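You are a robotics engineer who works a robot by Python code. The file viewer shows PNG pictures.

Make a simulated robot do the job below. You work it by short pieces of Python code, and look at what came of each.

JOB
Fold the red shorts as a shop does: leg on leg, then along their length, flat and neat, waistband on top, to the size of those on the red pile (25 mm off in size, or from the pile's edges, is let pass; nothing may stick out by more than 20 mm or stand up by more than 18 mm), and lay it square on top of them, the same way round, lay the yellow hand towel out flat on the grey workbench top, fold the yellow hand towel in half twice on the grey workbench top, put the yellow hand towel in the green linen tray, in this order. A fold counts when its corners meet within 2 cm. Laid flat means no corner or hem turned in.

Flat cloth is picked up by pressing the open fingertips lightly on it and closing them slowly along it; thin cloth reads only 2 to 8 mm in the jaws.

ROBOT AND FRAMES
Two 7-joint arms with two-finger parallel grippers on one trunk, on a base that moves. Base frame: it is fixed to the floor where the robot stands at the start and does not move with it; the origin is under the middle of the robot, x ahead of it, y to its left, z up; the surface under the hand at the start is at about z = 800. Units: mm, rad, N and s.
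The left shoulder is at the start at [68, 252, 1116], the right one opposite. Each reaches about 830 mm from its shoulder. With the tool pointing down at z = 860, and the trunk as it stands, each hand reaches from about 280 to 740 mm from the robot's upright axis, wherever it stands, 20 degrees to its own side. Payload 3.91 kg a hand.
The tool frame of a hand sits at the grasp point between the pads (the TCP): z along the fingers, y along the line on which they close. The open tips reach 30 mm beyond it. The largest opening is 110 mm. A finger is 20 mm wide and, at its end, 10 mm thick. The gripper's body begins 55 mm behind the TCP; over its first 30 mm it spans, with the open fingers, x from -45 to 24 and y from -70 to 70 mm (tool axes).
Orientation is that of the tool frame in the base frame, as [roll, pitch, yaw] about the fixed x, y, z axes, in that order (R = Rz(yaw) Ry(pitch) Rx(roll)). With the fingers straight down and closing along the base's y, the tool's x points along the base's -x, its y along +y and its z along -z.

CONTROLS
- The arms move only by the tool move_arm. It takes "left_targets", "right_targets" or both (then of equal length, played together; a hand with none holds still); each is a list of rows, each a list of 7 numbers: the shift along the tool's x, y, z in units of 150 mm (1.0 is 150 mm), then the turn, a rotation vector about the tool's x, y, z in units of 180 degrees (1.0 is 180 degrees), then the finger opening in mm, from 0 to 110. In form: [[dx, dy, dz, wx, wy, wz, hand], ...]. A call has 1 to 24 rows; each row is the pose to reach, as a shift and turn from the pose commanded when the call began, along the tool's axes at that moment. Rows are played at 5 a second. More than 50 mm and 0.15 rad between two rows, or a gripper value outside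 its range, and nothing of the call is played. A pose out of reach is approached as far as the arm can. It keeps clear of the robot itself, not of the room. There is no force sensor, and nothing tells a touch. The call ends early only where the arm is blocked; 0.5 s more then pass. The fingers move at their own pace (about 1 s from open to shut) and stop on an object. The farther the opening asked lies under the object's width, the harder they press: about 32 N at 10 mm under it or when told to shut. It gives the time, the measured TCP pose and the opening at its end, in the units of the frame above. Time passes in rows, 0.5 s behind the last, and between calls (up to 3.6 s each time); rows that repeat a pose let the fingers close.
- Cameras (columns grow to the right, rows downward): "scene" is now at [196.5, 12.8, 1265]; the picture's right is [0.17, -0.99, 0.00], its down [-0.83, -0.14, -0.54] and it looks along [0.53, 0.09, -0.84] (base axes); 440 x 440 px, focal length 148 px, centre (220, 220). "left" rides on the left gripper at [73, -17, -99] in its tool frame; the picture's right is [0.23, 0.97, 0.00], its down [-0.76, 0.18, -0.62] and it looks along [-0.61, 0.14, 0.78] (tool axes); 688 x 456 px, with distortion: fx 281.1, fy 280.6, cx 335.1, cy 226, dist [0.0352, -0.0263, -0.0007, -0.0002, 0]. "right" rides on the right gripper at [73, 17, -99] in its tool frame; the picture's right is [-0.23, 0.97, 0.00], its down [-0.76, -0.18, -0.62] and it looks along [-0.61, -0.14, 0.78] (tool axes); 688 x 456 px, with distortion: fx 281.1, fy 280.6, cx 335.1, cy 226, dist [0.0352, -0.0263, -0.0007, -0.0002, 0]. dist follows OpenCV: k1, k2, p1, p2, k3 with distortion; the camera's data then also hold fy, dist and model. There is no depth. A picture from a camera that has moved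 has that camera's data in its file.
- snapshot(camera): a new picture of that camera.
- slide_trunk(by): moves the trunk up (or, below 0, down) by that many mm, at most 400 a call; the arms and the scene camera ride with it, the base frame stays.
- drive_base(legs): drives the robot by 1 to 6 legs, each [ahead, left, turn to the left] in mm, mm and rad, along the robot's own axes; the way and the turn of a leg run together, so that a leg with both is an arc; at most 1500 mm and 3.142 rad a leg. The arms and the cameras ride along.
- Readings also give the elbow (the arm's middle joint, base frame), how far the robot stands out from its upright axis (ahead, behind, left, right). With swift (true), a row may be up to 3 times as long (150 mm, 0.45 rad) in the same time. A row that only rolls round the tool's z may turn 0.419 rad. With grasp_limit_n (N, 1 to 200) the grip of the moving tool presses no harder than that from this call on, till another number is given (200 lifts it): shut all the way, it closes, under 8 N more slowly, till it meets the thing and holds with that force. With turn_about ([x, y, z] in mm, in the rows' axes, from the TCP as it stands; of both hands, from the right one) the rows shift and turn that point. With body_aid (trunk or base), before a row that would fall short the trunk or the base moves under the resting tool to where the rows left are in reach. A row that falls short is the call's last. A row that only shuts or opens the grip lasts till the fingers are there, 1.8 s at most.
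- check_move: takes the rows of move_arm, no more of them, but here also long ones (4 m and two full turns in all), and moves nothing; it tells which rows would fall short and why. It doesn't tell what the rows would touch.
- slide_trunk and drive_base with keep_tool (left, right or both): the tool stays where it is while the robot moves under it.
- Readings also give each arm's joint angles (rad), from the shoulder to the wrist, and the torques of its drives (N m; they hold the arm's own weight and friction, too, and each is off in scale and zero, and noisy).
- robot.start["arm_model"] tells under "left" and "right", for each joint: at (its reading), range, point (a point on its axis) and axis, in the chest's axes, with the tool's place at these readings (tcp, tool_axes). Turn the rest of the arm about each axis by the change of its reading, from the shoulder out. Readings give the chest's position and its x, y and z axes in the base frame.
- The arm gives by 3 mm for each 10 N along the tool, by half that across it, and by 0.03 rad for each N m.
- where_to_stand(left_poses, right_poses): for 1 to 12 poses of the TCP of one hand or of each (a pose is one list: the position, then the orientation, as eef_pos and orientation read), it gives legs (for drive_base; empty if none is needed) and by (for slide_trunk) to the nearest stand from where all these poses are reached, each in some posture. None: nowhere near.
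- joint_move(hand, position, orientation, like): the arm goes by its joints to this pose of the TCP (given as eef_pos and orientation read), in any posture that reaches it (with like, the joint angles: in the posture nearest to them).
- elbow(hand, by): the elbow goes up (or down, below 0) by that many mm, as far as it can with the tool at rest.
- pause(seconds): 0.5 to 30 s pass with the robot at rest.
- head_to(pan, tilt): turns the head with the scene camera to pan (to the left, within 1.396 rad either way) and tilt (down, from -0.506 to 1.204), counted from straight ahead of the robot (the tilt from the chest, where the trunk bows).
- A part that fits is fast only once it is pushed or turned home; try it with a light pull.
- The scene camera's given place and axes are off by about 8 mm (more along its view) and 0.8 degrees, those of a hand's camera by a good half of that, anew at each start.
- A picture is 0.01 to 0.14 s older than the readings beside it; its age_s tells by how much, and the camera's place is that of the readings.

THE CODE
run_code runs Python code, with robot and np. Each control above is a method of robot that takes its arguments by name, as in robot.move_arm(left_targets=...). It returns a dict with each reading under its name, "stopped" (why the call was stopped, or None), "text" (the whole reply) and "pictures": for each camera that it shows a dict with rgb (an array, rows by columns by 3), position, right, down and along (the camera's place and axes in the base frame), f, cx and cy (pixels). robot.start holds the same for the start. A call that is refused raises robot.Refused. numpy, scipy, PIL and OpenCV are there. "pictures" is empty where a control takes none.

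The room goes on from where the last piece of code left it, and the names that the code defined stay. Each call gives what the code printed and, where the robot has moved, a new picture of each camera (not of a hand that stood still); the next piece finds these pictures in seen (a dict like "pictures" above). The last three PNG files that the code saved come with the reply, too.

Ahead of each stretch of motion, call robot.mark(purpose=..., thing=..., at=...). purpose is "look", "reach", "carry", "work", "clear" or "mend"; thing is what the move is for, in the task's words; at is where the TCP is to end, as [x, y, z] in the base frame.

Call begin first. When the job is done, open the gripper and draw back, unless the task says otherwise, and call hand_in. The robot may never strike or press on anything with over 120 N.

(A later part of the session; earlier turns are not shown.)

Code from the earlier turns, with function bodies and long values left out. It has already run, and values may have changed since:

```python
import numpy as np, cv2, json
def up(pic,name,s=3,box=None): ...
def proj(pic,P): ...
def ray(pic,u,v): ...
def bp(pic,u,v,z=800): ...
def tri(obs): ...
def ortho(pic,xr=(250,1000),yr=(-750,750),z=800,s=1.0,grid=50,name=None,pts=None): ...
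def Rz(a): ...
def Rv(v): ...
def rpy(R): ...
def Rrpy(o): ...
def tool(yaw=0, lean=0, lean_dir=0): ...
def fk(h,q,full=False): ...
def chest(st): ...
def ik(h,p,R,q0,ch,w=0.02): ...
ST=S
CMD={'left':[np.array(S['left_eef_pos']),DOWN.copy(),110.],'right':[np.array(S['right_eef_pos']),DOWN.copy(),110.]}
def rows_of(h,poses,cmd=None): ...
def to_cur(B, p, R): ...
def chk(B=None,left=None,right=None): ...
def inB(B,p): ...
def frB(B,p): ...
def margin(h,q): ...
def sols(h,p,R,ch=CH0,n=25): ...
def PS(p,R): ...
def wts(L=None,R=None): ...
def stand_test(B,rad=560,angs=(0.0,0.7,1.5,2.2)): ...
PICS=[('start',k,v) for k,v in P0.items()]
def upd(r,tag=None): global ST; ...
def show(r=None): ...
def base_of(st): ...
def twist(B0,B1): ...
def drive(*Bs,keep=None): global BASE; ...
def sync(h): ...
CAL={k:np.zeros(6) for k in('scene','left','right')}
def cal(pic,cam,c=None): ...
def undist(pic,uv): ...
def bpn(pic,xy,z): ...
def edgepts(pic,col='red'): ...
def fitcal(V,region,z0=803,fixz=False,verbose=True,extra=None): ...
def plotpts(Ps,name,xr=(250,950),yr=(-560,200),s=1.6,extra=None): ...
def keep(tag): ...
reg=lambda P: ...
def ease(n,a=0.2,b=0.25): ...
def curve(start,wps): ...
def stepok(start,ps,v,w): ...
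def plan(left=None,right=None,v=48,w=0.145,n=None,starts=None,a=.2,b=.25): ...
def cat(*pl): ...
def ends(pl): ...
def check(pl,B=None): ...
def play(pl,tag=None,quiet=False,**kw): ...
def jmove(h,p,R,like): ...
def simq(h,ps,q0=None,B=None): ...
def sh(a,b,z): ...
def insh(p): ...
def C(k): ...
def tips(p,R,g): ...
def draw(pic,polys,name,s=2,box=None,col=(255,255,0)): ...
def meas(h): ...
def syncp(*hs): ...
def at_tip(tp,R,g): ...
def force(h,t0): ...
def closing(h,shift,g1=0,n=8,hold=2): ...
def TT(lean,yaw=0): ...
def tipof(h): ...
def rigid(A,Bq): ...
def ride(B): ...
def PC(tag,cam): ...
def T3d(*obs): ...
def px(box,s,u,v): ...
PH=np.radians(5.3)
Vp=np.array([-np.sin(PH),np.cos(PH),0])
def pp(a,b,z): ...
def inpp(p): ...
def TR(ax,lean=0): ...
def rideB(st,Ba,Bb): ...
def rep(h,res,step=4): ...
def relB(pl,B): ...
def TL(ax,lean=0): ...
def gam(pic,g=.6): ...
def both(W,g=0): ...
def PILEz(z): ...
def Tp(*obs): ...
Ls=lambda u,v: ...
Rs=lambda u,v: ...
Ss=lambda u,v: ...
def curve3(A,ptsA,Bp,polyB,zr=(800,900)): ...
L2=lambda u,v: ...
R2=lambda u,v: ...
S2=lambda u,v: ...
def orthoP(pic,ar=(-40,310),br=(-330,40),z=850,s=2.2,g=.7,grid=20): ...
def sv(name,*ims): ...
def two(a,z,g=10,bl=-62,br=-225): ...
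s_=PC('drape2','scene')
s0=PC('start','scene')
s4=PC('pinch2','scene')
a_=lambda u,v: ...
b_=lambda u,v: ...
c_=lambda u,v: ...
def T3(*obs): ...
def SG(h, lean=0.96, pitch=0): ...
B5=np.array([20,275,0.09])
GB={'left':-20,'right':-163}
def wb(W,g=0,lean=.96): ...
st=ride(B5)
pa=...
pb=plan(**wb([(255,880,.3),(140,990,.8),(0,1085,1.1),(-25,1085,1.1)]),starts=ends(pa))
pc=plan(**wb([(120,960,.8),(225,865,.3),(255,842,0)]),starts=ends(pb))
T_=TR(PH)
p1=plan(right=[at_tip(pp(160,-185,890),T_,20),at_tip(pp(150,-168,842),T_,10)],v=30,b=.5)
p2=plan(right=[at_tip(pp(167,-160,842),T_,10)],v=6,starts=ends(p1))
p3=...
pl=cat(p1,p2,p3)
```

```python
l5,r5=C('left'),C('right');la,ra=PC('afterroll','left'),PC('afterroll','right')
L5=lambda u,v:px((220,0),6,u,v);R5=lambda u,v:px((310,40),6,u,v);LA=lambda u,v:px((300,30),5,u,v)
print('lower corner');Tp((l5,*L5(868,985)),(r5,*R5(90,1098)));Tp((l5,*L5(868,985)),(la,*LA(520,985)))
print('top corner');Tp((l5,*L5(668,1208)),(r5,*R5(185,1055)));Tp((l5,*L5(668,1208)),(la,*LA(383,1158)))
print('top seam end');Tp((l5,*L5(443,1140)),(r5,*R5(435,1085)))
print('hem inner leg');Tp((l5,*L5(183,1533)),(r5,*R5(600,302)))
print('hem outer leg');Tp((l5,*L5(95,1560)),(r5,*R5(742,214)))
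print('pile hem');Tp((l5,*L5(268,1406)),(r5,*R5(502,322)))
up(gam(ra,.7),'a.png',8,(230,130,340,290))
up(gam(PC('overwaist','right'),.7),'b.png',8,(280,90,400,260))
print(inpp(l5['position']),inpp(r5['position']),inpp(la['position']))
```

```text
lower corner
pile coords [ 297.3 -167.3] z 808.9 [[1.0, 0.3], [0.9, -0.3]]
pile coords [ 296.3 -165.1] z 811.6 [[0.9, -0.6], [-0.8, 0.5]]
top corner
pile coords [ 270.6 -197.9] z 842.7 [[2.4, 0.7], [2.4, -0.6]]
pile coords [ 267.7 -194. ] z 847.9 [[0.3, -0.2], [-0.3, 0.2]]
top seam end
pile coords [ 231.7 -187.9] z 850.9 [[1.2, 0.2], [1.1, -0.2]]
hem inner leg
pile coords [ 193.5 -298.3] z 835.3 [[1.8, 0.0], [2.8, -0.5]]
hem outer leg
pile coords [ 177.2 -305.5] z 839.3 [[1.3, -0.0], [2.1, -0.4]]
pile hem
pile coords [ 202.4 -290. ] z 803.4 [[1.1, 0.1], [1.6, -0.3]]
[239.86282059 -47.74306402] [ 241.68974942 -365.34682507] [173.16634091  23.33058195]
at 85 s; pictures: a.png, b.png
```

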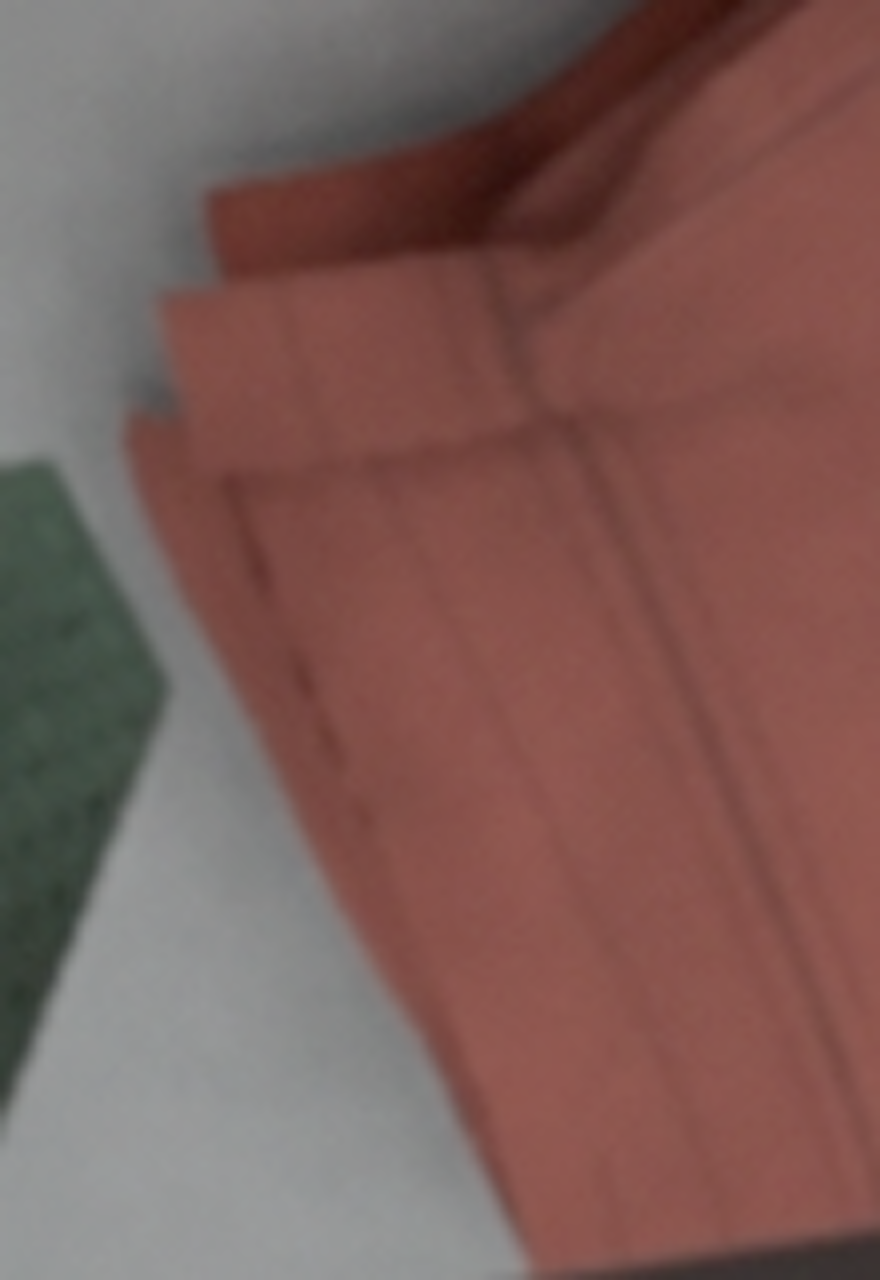

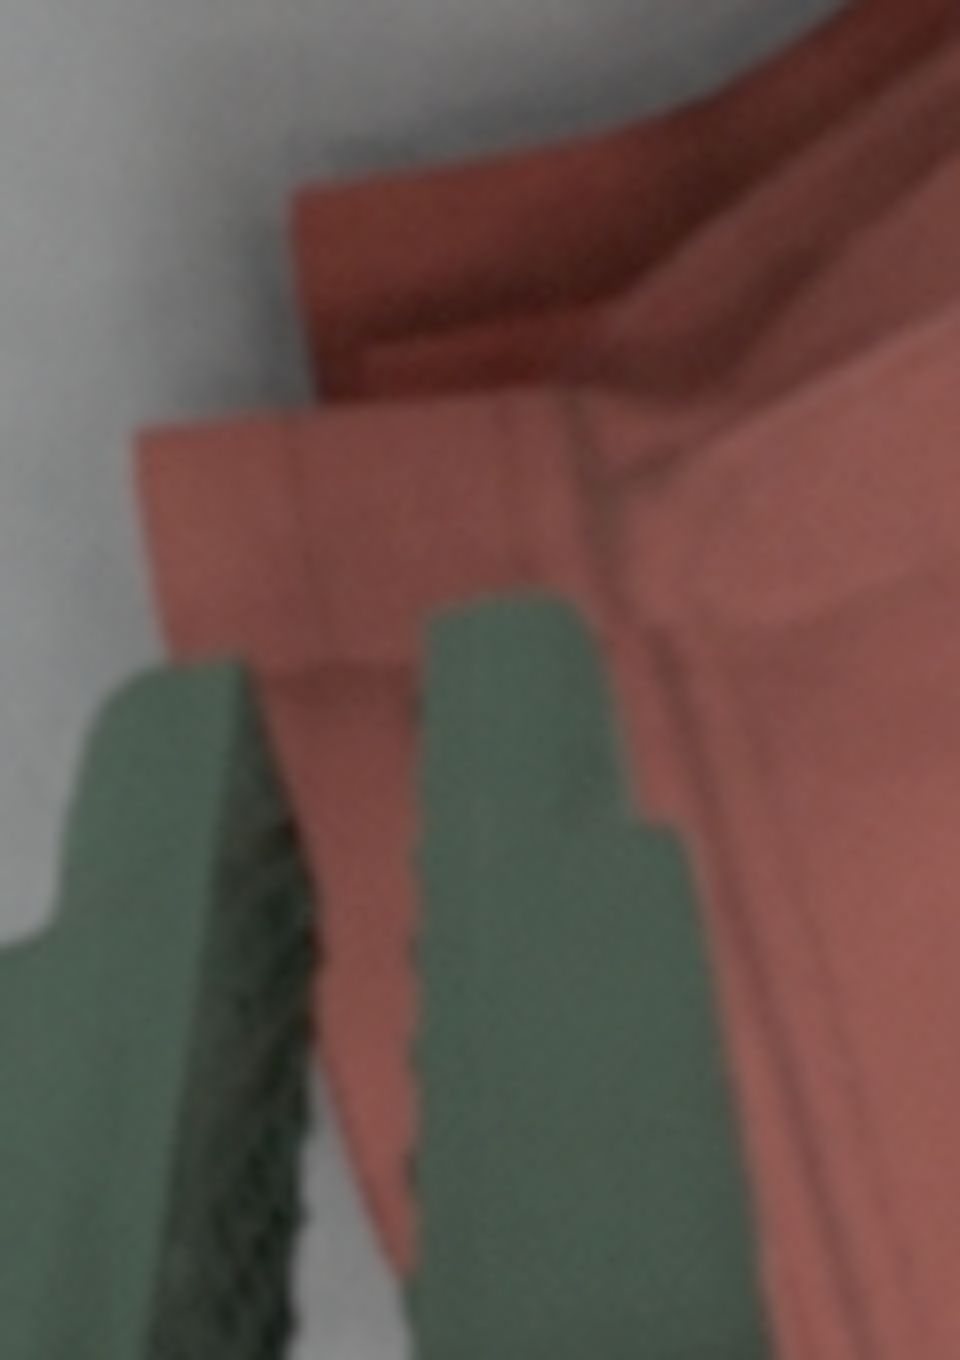

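```python
T_=TR(PH)
pL=plan(left=[at_tip(pp(270,-30,930),tool(PH-.9,.3,PH+np.pi/2),70),at_tip(pp(280,42,862),SG('left',1.05),44)],v=40)
p1=plan(right=[at_tip(pp(170,-210,905),T_,20),at_tip(pp(150,-168,842),T_,10)],v=30,b=.5)
p2=plan(right=[at_tip(pp(172,-158,842),T_,10)],v=6,starts=ends(p1))
p3=plan(right=[at_tip(pp(174,-160,878),T_,10),at_tip(pp(260,-215,895),T_,50),at_tip(pp(345,-235,850),tool(PH+np.pi/2+.3,.35,PH-np.pi/2),70)],starts=ends(p2),v=45)
pR=cat(p1,p2,p3)
def join(pL,pR):
    n=max(len(pL['left']),len(pR['right']));pad=lambda x:x+[x[-1]]*(n-len(x))
    return {'left':pad(pL['left']),'right':pad(pR['right'])}
pl=join(pL,pR);check(pl);rep('right',simq('right',pl['right']));rep('left',simq('left',pl['left']));print(len(p1['right']),len(p2['right']),len(p3['right']),len(pL['left']))
```

```text
rows 27 | right hand would fall short: row 22, 23, 24 (row 22: the arm is stretched; short by 22.0 mm and 0.087 rad; the last pose is in reach with the trunk moved by -200.0 mm; with body_aid the robot looks for a place from which the rows are in reach)
right maxerr 18.3 minmargin [0.95 0.26 1.16 0.15 1.39 0.24 1.37] maxstep 0.38 end [ 1.93 -0.1  -1.17  0.19  1.47 -1.36 -1.63]
left maxerr 0.0 minmargin [0.91 0.5  1.21 0.6  0.82 0.28 2.26] maxstep 0.1 end [ 1.63  0.5  -0.89  0.63  2.04 -1.53 -0.05]
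11 5 11 16
at 85 s; pictures: scene
```

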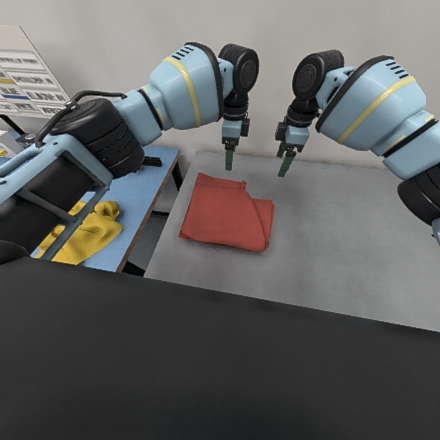

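```python
p3=plan(right=[at_tip(pp(174,-160,878),T_,10),at_tip(pp(230,-215,895),tool(PH+.9,.4,PH-np.pi/2),35),at_tip(pp(290,-245,858),SG('right',.95),56)],starts=ends(p2),v=45)
pR=cat(p1,p2,p3);pl=join(pL,pR);check(pl)
rep('right',simq('right',pl['right']))
a={h:pl[h][:16] for h in pl};b={'right':pl['right'][16:]}
robot.mark(purpose='mend',thing='red shorts',at=list(map(float,p2['right'][-1][0])))
play(a)
robot.mark(purpose='mend',thing='red shorts',at=list(map(float,p3['right'][-1][0])))
play(b);
```

```text
rows 33 | every row is in reach
right maxerr 0.0 minmargin [0.95 0.47 1.16 0.76 1.08 0.24 2.24] maxstep 0.1 end [ 1.61  0.28 -0.87  0.79  1.78 -1.33  0.23]
stopped: None t 88.8
left [652.9 580.2 876.9] err [-0.6  0.6 -0. ] [ 0.002  0.005 -0.003] gap 44.0 q [ 1.64  0.49 -0.87  0.61  2.01 -1.55 -0.04] el [338.0, 693.2, 1004.7]
right [565.8 344.5 872.8] err [-1.1 -0.1  0.8] [-0.001  0.007 -0.001] gap 10.4 q [ 1.84  0.08 -1.39  1.25  1.31 -1.65 -0.43] el [437.9, 65.8, 1046.0]
base [2.16830e+01 2.73665e+02 9.10000e-02] [21.3, 274.8, 0.089] chest [71.4, 279.4, 1125.2]
stopped: None t 92.7
left [653.3 580.1 877.1] err [-0.2  0.5  0.2] [ 0.004  0.006 -0.004] gap 44.0 q [ 1.63  0.48 -0.87  0.59  2.01 -1.55 -0.06] el [340.3, 690.3, 1009.6]
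right [694.9 244.8 876.2] err [0.3 0.3 0.7] [-0.005  0.003 -0.002] gap 55.4 q [ 1.6   0.27 -0.84  0.79  1.75 -1.35  0.24] el [416.7, -13.3, 990.4]
base [2.16830e+01 2.73665e+02 9.10000e-02] [21.3, 274.8, 0.089] chest [71.8, 280.2, 1128.0]
at 93 s; pictures: scene, right, left
```

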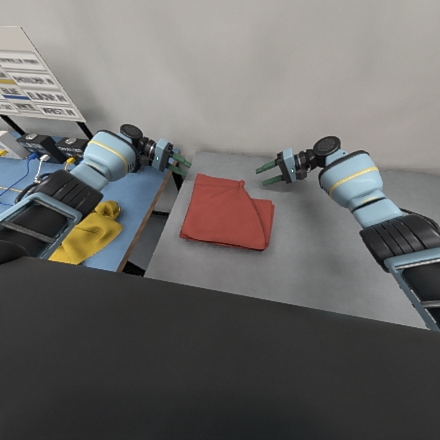

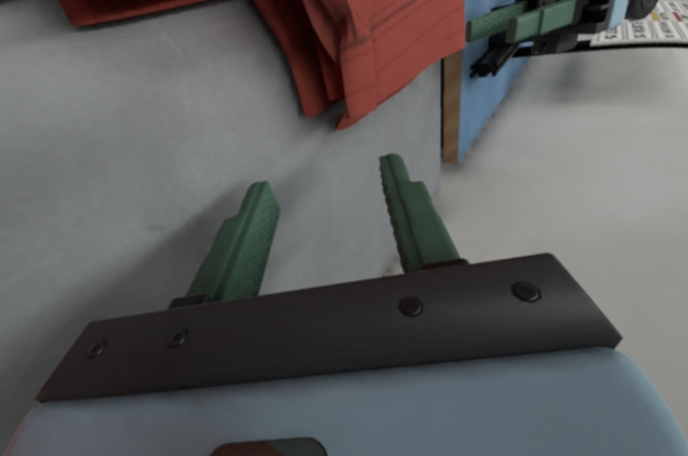

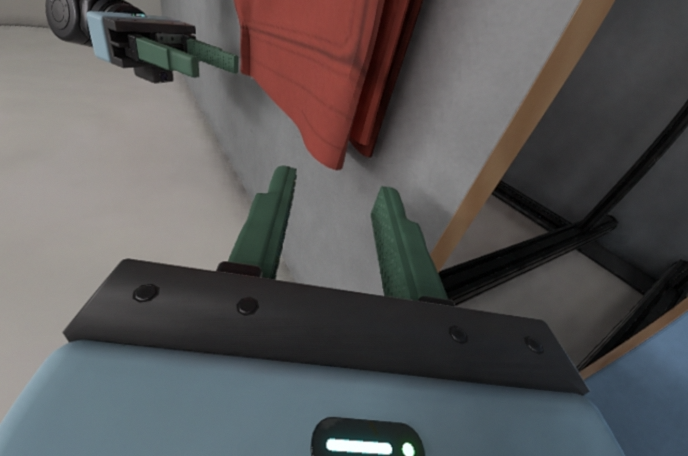

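```python
keep('side')
def vcam(pic,target,f=1400,size=(1100,900),g=.7):
    # upright virtual view from the same place
    c=pic['position'];al=np.array(target,float)-c;al/=np.linalg.norm(al);rt=np.cross(al,[0,0,1]);rt/=np.linalg.norm(rt);dn=np.cross(al,rt)
    u,v=np.meshgrid(np.arange(size[0]),np.arange(size[1]));D=al+((u-size[0]/2)/f)[...,None]*rt+((v-size[1]/2)/f)[...,None]*dn
    uv=proj(pic,c+300*D).astype(np.float32)
    return dict(position=c,right=rt,down=dn,along=al,f=f,cx=size[0]/2,cy=size[1]/2,rgb=cv2.remap(np.ascontiguousarray(gam(pic,g)['rgb']),uv[...,0],uv[...,1],cv2.INTER_CUBIC))
vr=vcam(C('right'),pp(270,-185,835),1500);vl=vcam(C('left'),pp(265,0,835),1200)
draw(vr,[],'a.png',1);draw(vl,[],'b.png',1)
sv('c.png',orthoP(PC('overwaist','scene'),z=845),orthoP(C('scene'),z=845))
```

```text
at 93 s; pictures: a.png, b.png, c.png
```

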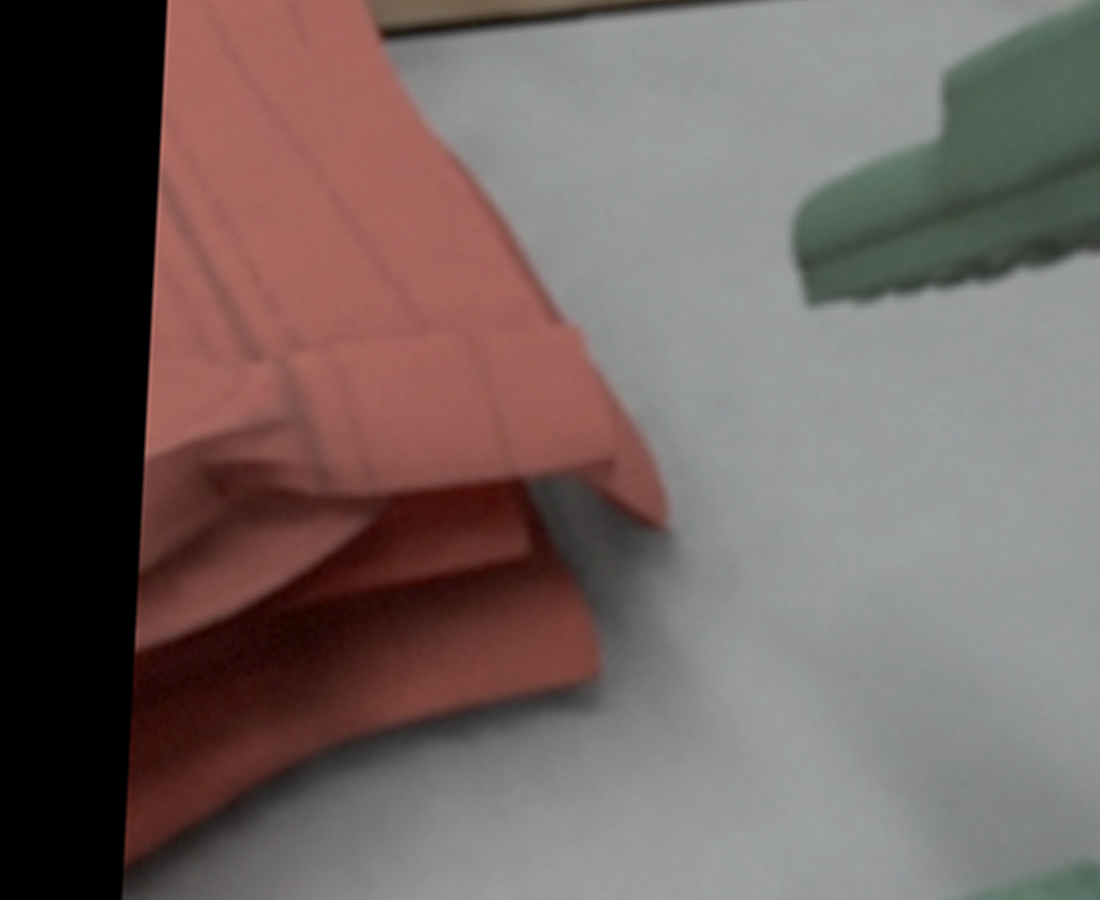

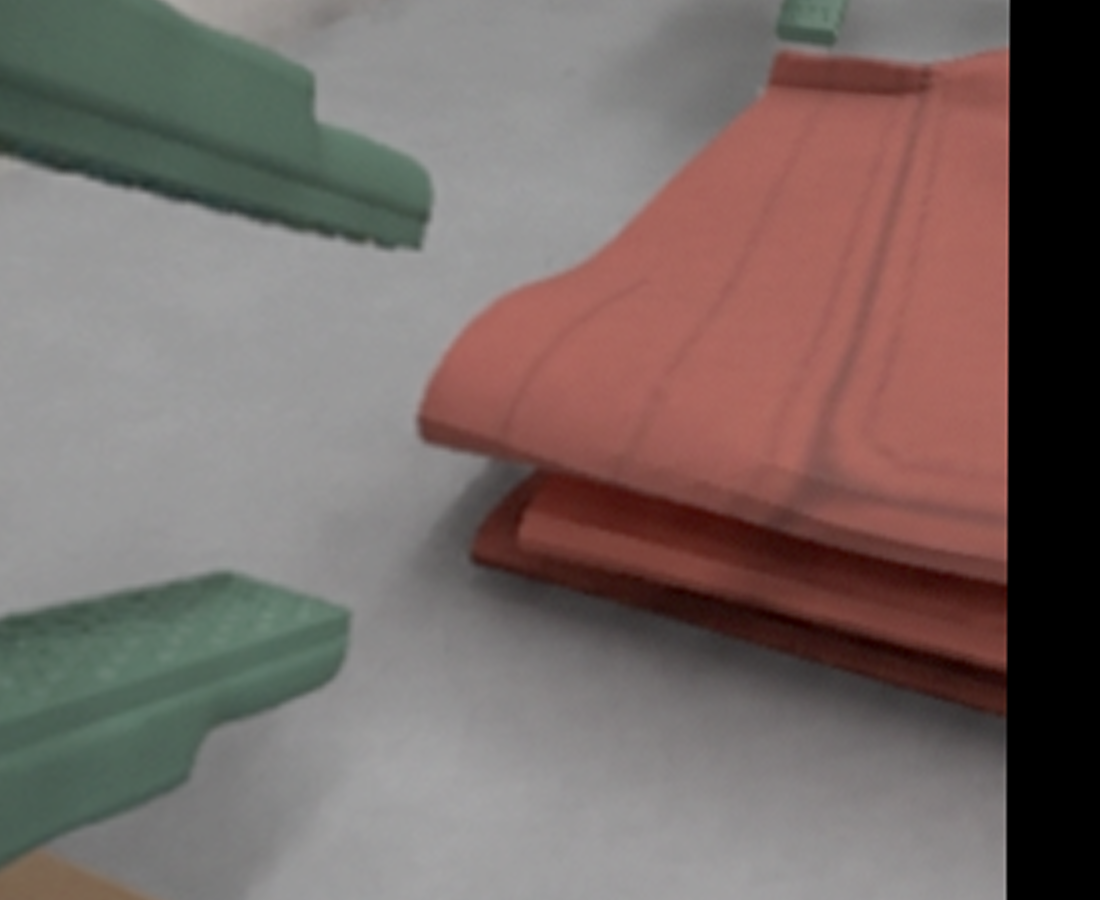

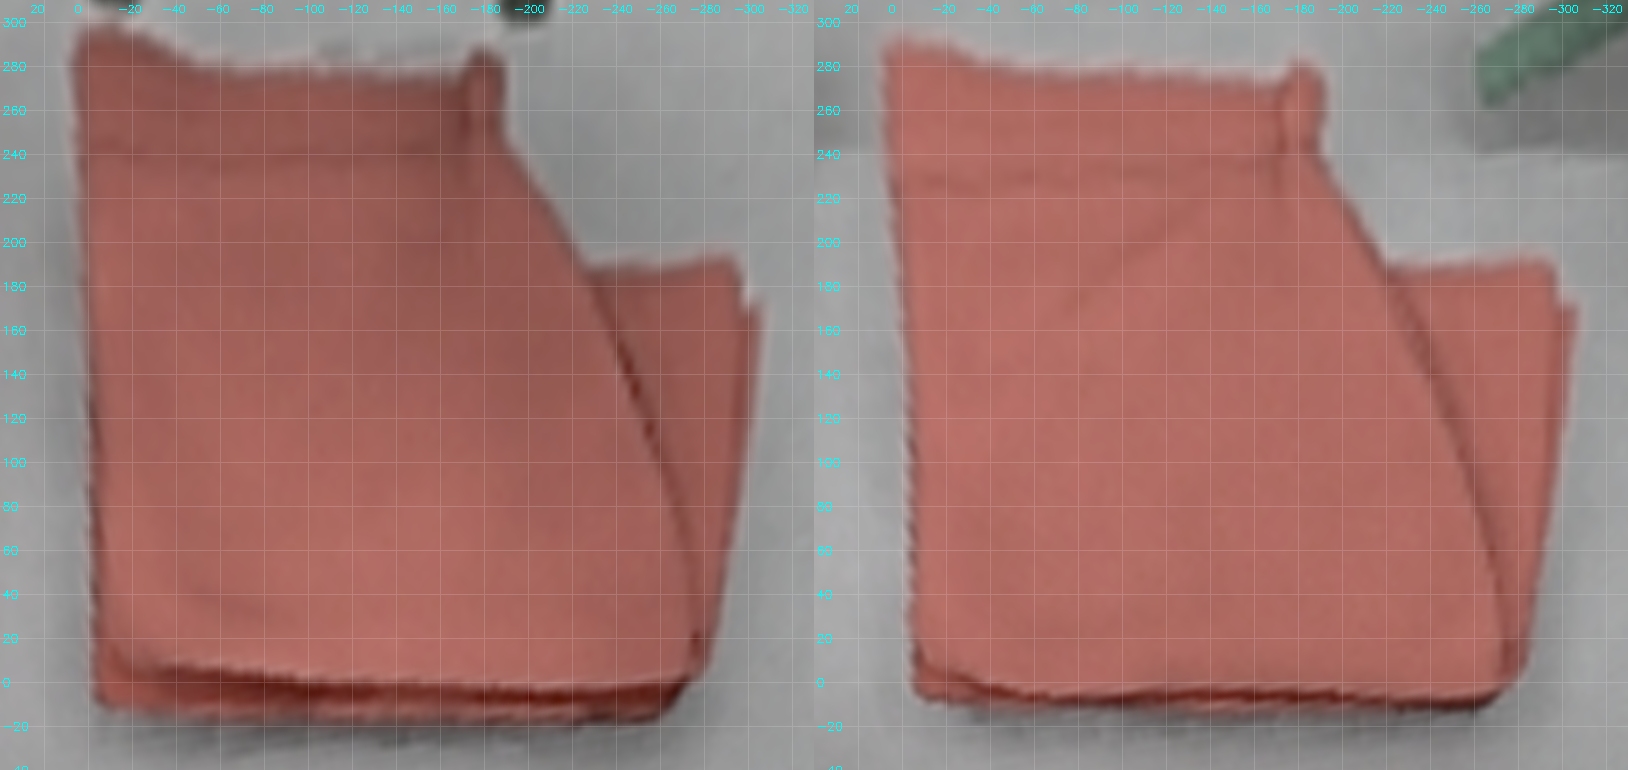

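```python
print('lower pair side edge');curve3(vr,[(380,512),(320,555),(230,608),(140,650)],r5,[R5(*p) for p in[(385,1010),(440,975),(520,935),(600,898),(645,880)]],zr=(815,870))
print('pile top item corner');Tp((vr,529,553),(PC('overwaist','right'),*R2(335,803)))
print('pile lower item corner');Tp((vr,599,676),(r5,*R5(165,968)))
print('hook corner');Tp((vr,667,528),(r5,*R5(90,1098)),(l5,*L5(868,985)))
print('top end corner');Tp((vr,612,461),(C('scene'),*proj(C('scene'),pp(274,-192,845))))
print('left loop end');Tp((vl,420,425),(la,*LA(907,238)))
print('left pile corner');Tp((vl,520,548),(la,*LA(760,135)))
print('left pile lower corner',inpp(bp(vl,471,560,808)),inpp(bp(vl,471,560,803)))
def finger_lines(p,R,g):
    out=[]
    for s in(1,-1):
        for x in(-10,10):
            out.append(np.array([p+R@np.array([x,s*(g/2+y),z]) for y,z in((0,-20),(0,30),(5,30),(10,25),(10,13),(16,13),(18,-20))]))
    return out+tips(p,R,g)
draw(vr,finger_lines(*meas('right'))+finger_lines(*at_tip(pp(215,-192,850),SG('right',.95),40)),'a.png',1)
draw(vl,finger_lines(*meas('left'))+finger_lines(*at_tip(pp(280,-12,846),SG('left',1.05),44)),'b.png',1)
```

```text
lower pair side edge
   [ 243. -203.] z 844.0 res 5.1
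   [ 237. -190.] z 829.5 res 0.1
   [ 225. -194.] z 827.5 res 0.0
   [ 214. -198.] z 827.0 res 0.0
pile top item corner
pile coords [ 270.1 -182.1] z 816.0 [[15.0, -4.2], [3.0, -0.3]]
pile lower item corner
pile coords [ 280.3 -178.5] z 785.1 [[-0.7, -0.3], [-0.1, -0.0]]
hook corner
pile coords [ 296.9 -167.7] z 805.6 [[8.4, -15.9], [1.1, -2.3], [0.3, -0.8]]
top end corner
pile coords [ 277.  -192.9] z 839.3 [[9.5, -15.0], [0.1, 0.6]]
left loop end
pile coords [288.4   3.1] z 836.2 [[-7.6, -3.5], [-1.9, -0.1]]
left pile corner
pile coords [266.2  10.3] z 822.3 [[-2.8, -1.3], [-0.7, -0.1]]
left pile lower corner [279.84112616   0.94346197] [282.7624921   -4.40343336]
at 93 s; pictures: a.png, b.png
```

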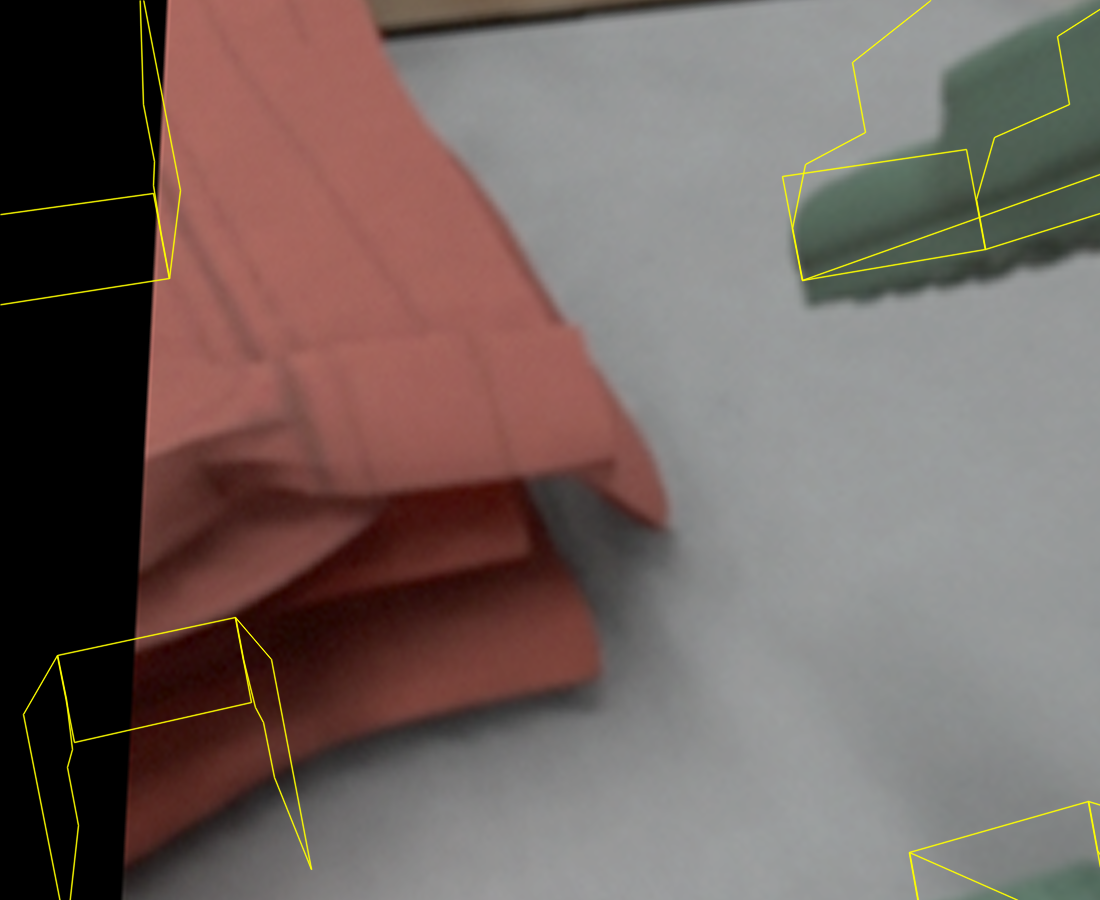

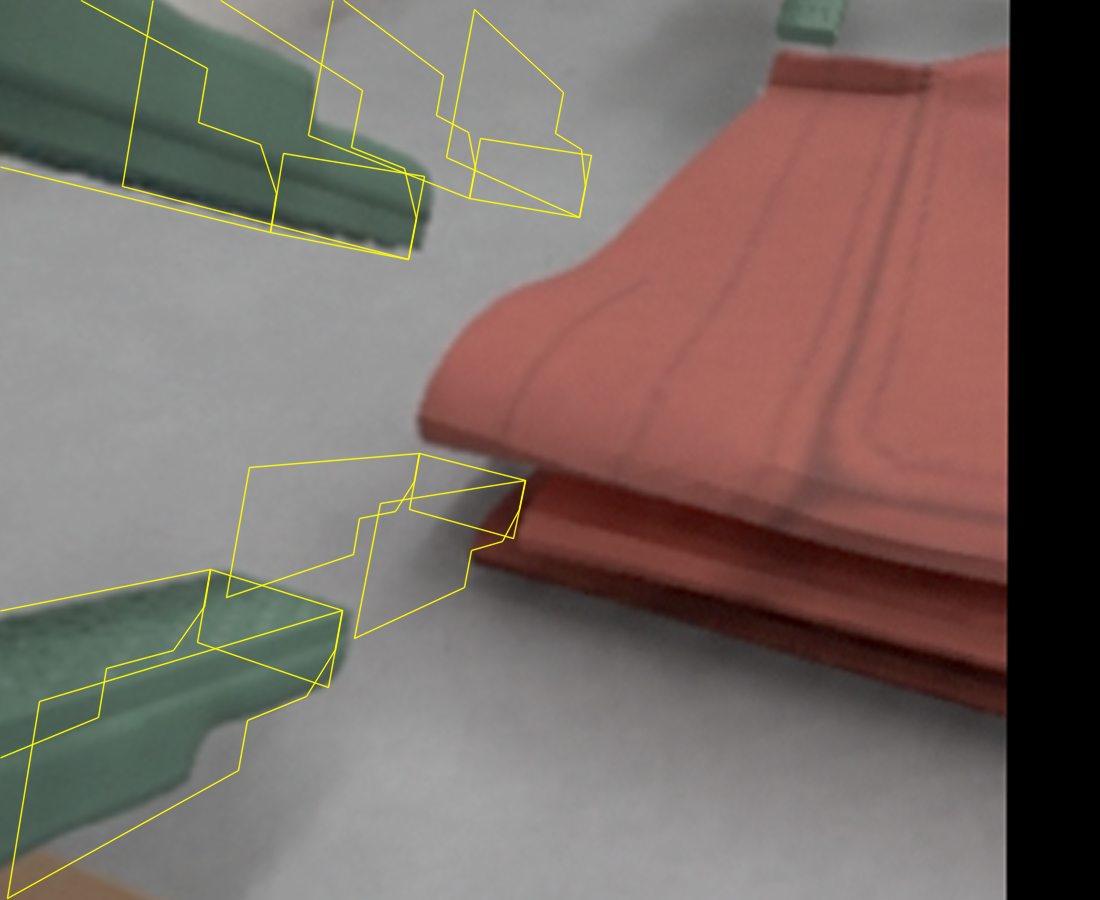

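```python
def RAW(tag,cam): return [v for t,k,v in PICS if t==tag and k==cam][-1]
def back(vp,pic,u,v): return tuple(proj(pic,vp['position']+200*ray(vp,u,v)))
MOUNT={}
for h in('left','right'):
    p,R,g=meas(h);pic=seen[h]
    MOUNT[h]=dict(pic);MOUNT[h].update(position=R.T@(pic['position']-p),right=R.T@pic['right'],down=R.T@pic['down'],along=R.T@pic['along'])
    print(h,MOUNT[h]['position'].round(1),MOUNT[h]['along'].round(4))
FT=[('right',110.1,px((180,40),4,1032,418)),('right',110.1,px((180,40),4,1031,560)),('right',110.1,px((180,40),4,155,607)),('right',110.1,px((180,40),4,217,718)),
    ('right',55.4,back(vr,C('right'),808,303)),
    ('right',89.7,px((310,40),6,635,662)),('right',89.7,px((310,40),6,637,865)),
    ('left',44.2,px((200,60),4,727,508)),('left',44.2,px((200,60),4,685,625)),('left',44.2,px((200,60),4,385,437)),
    ('left',44,back(vl,C('left'),420,248)),('left',44,back(vl,C('left'),350,615)),('left',44,back(vl,C('left'),232,572)),
    ('left',90.1,px((220,0),6,1212,1168)),('left',90.1,px((220,0),6,1132,1322)),('left',90.1,px((220,0),6,183,957))]
FTP=[]
for h,g,uv in FT:
    cs=np.array([[x,s*g/2,30] for x in(-10,10) for s in(-1,1)]);e=proj(cal(MOUNT[h],h),cs)-uv;i=np.linalg.norm(e,axis=1).argmin();FTP.append((h,cs[i],np.array(uv)));print(h,cs[i],e[i].round(1))
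PTS=[[('side','right',back(vr,C('right'),599,676)),('B5','right',R5(165,968)),('overwaist','right',R2(280,685)),('placed','right',Rs(170,748))],
     [('side','right',back(vr,C('right'),529,553)),('overwaist','right',R2(335,803))],
     [('B5','left',L5(868,985)),('B5','right',R5(90,1098)),('afterroll','left',LA(520,985))],
     [('B5','left',L5(183,1533)),('B5','right',R5(600,302))],
     [('B5','left',L5(268,1406)),('B5','right',R5(502,322))],
     [('overwaist','left',L2(1386,317)),('placed','left',Ls(1285,298)),('afterroll','left',LA(760,135))],
     [('overwaist','right',R2(517,912)),('placed','right',Rs(205,900))]]
cams=['scene','left','right']
def extra(x):
    out=[]
    for h,c,uv in FTP: out+=list((proj(cal(MOUNT[h],h,x[6*cams.index(h):][:6]),c)-uv)/1.5)
    for obs in PTS:
        ob=[(cal(RAW(t,k),k,x[6*cams.index(k):][:6]),*uv) for t,k,uv in obs]
        A=np.zeros((3,3));b=np.zeros(3)
        for pic,u,v in ob:
            d_=ray(pic,u,v);M=np.eye(3)-np.outer(d_,d_);A+=M;b+=M@pic['position']
        P=np.linalg.solve(A,b)
        for pic,u,v in ob: out+=list((proj(pic,P)-[u,v])/1.0)
    return np.array(out)
V=[(k,v) for t,k,v in PICS if t in('start','B1','hover1')]
old={k:v.copy() for k,v in CAL.items()}
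Ps,zc=fitcal(V,reg,z0=802.5,fixz=True,extra=extra)
x=np.r_[np.concatenate([CAL[k] for k in cams]),zc];print(extra(x).round(1))
for obs in PTS: Tp(*[(PC(t,k),*uv) for t,k,uv in obs])
```

```text
left [ 72.5 -16.4 -97.3] [-0.6074  0.1409  0.7819]
right [ 74.   17.1 -98.7] [-0.6066 -0.1412  0.7824]
right [10.   55.05 30.  ] [ 3.7 -1.2]
right [-10.    55.05  30.  ] [ 3.8 -0.5]
right [ 10.   -55.05  30.  ] [10.8 -2.3]
right [-10.   -55.05  30.  ] [11.3 -0.9]
right [10.  27.7 30. ] [ 4.6 -1.4]
right [10.   44.85 30.  ] [ 4.  -2.2]
right [-10.    44.85  30.  ] [ 5.4 -0.7]
left [10.  22.1 30. ] [-0.3  1.4]
left [-10.   22.1  30. ] [-0.9  1.6]
left [ 10.  -22.1  30. ] [2.4 2.5]
left [ 10. -22.  30.] [2.7 2.9]
left [10. 22. 30.] [-1.2  1.9]
left [-10.  22.  30.] [-1.   4.7]
left [10.   45.05 30.  ] [0.1 1.7]
left [-10.    45.05  30.  ] [-0.6  4.5]
left [ 10.   -45.05  30.  ] [2.1 2.8]
rms 1.1411046600669752 z 802.2 {'scene': [-0.1832, 6.3039, 1.9023, -0.0107, 0.0053, 0.0028], 'left': [0.3468, -3.5678, -5.6079, 0.0042, -0.0036, 0.0041], 'right': [2.8883, 1.4143, -0.0351, 0.001, -0.0003, 0.0016]}
[-0.1 -1.   0.2 -0.4  4.  -1.5  4.7 -0.4  0.3 -1.1  0.1 -1.6  1.2 -0.4
 -1.1  0.1 -1.5  0.4  0.4  0.6  0.6  0.9 -1.7  0.4 -1.6  2.5 -0.8  0.4
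 -1.2  2.4 -0.   0.8  2.9  1.1 -0.3 -1.7  0.8 -0.4  0.8  0.4  0.4  1.2
  1.  -0.1  0.6 -0.5 -0.8  0.4 -1.5  0.2  0.5  0.   0.7 -0.1 -0.1 -0.
 -0.2  0.  -0.2  0.5 -0.2 -0.1  0.4 -0.4  0.3  1.1 -0.3 -0.6]
pile coords [ 275.3 -194.1] z 806.2 [[2.9, 1.1], [-0.3, -1.7], [0.8, -0.4], [0.8, 0.4]]
pile coords [ 268.7 -182.8] z 819.1 [[0.4, 1.2], [1.0, -0.1]]
pile coords [ 297.5 -166.5] z 809.0 [[0.6, -0.5], [-0.8, 0.4], [-1.5, 0.2]]
pile coords [ 193.5 -297.9] z 835.9 [[0.5, 0.0], [0.7, -0.1]]
pile coords [ 202.3 -289.6] z 804.0 [[-0.1, -0.0], [-0.2, 0.0]]
pile coords [267.4  10.4] z 823.3 [[-0.2, 0.5], [-0.2, -0.1], [0.4, -0.4]]
pile coords [ 244.5 -179.7] z 852.2 [[0.3, 1.1], [-0.3, -0.6]]
at 93 s; pictures: none, as the robot has not moved
```

```python
syncp()
LE={'left':1.05,'right':.95}
def low(h,a,b,z,g,pitch=0):
    # pose from the lower pad's tip edge
    s=-1 if h=='left' else 1;l=LE[h]
    return at_tip(pp(a,b+s*g/2*np.cos(l),z+g/2*np.sin(l)),SG(h,l,pitch),g)
pl=plan(left=[low('left',280,25,828,44),low('left',280,8,826,44),low('left',280,-14,827,44)],
        right=[low('right',230,-240,829,50),low('right',217,-215,825,50),low('right',217,-196,826,50)],v=14)
check(pl)
tq0={h:np.array(ST[h+'_joint torques']) for h in CMD}
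robot.mark(purpose='mend',thing='red shorts',at=list(map(float,pl['right'][-1][0])))
play(pl)
for h in CMD: print(h,force(h,tq0[h]).round(1))
```

```text
rows 11 | every row is in reach
stopped: None t 95.3
left [660.8 514.2 858.9] err [ 1.1  1.3 -2.1] [ 0.004  0.006 -0.004] gap 44.0 q [ 1.59  0.44 -0.92  0.73  2.02 -1.4   0.04] el [341.2, 675.5, 992.0]
right [616.3 300.5 867.1] err [ 0.2 -0.6  3.3] [ 0.002  0.    -0.006] gap 50.1 q [ 1.44  0.37 -0.91  1.28  1.67 -1.16  0.56] el [389.1, -43.6, 944.8]
base [2.16830e+01 2.73665e+02 9.10000e-02] [21.4, 274.8, 0.089] chest [71.2, 278.0, 1126.0]
left [ 1.4 -0.7 -0.7]
right [ 2.2 -4.6  8.2]
at 96 s; pictures: scene, right, left
```

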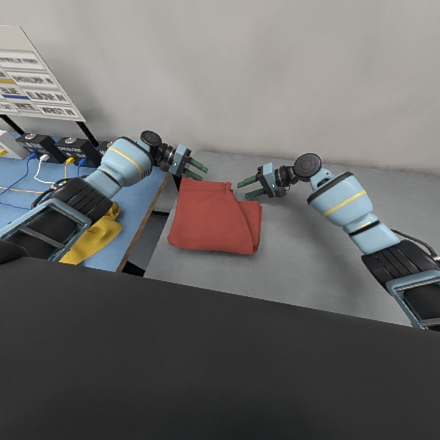

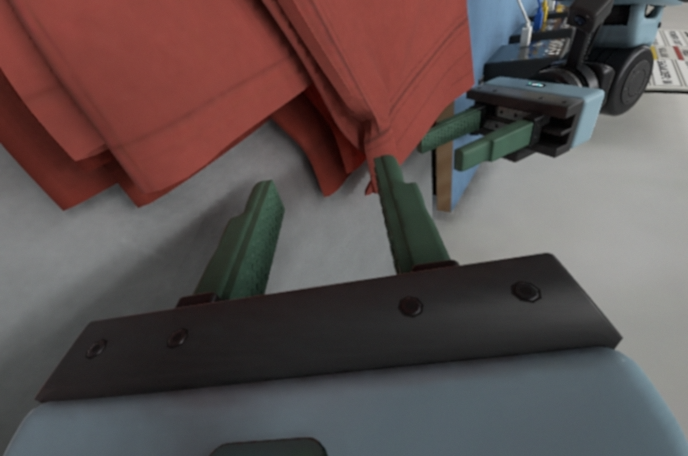

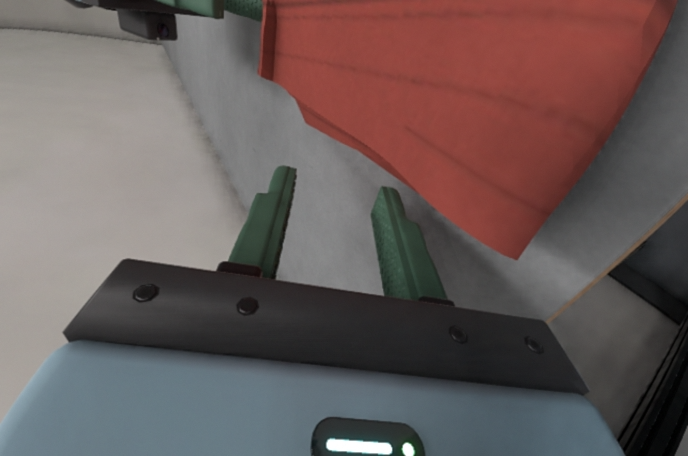

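```python
keep('bump')
sv('a.png',orthoP(PC('side','scene'),z=830,ar=(-100,330),br=(-380,100),s=1.7),orthoP(C('scene'),z=830,ar=(-100,330),br=(-380,100),s=1.7))
up(gam(C('scene'),.7),'b.png',8,(150,135,340,270))
vr2=vcam(C('right'),pp(220,-200,835),520,(1400,1000));draw(vr2,[],'c.png',1)
p,R,g=meas('right');print('cam',inpp(C('right')['position']),C('right')['position'][2])
for y in(-70,70):
    for x in(-45,24):
        for z in(-55,-85):
            P=p+R@np.array([x,y,z]);print(x,y,z,inpp(P).round(),P[2].round())
```

```text
cam [ 145.38041259 -274.80284323] 938.1141994544719
-45 -70 -55 [ 262. -292.] 842.0
-45 -70 -85 [ 262. -317.] 859.0
24 -70 -55 [ 193. -292.] 842.0
24 -70 -85 [ 193. -316.] 859.0
-45 70 -55 [ 262. -211.] 956.0
-45 70 -85 [ 262. -235.] 973.0
24 70 -55 [ 193. -210.] 956.0
24 70 -85 [ 193. -235.] 973.0
at 96 s; pictures: a.png, b.png, c.png
```

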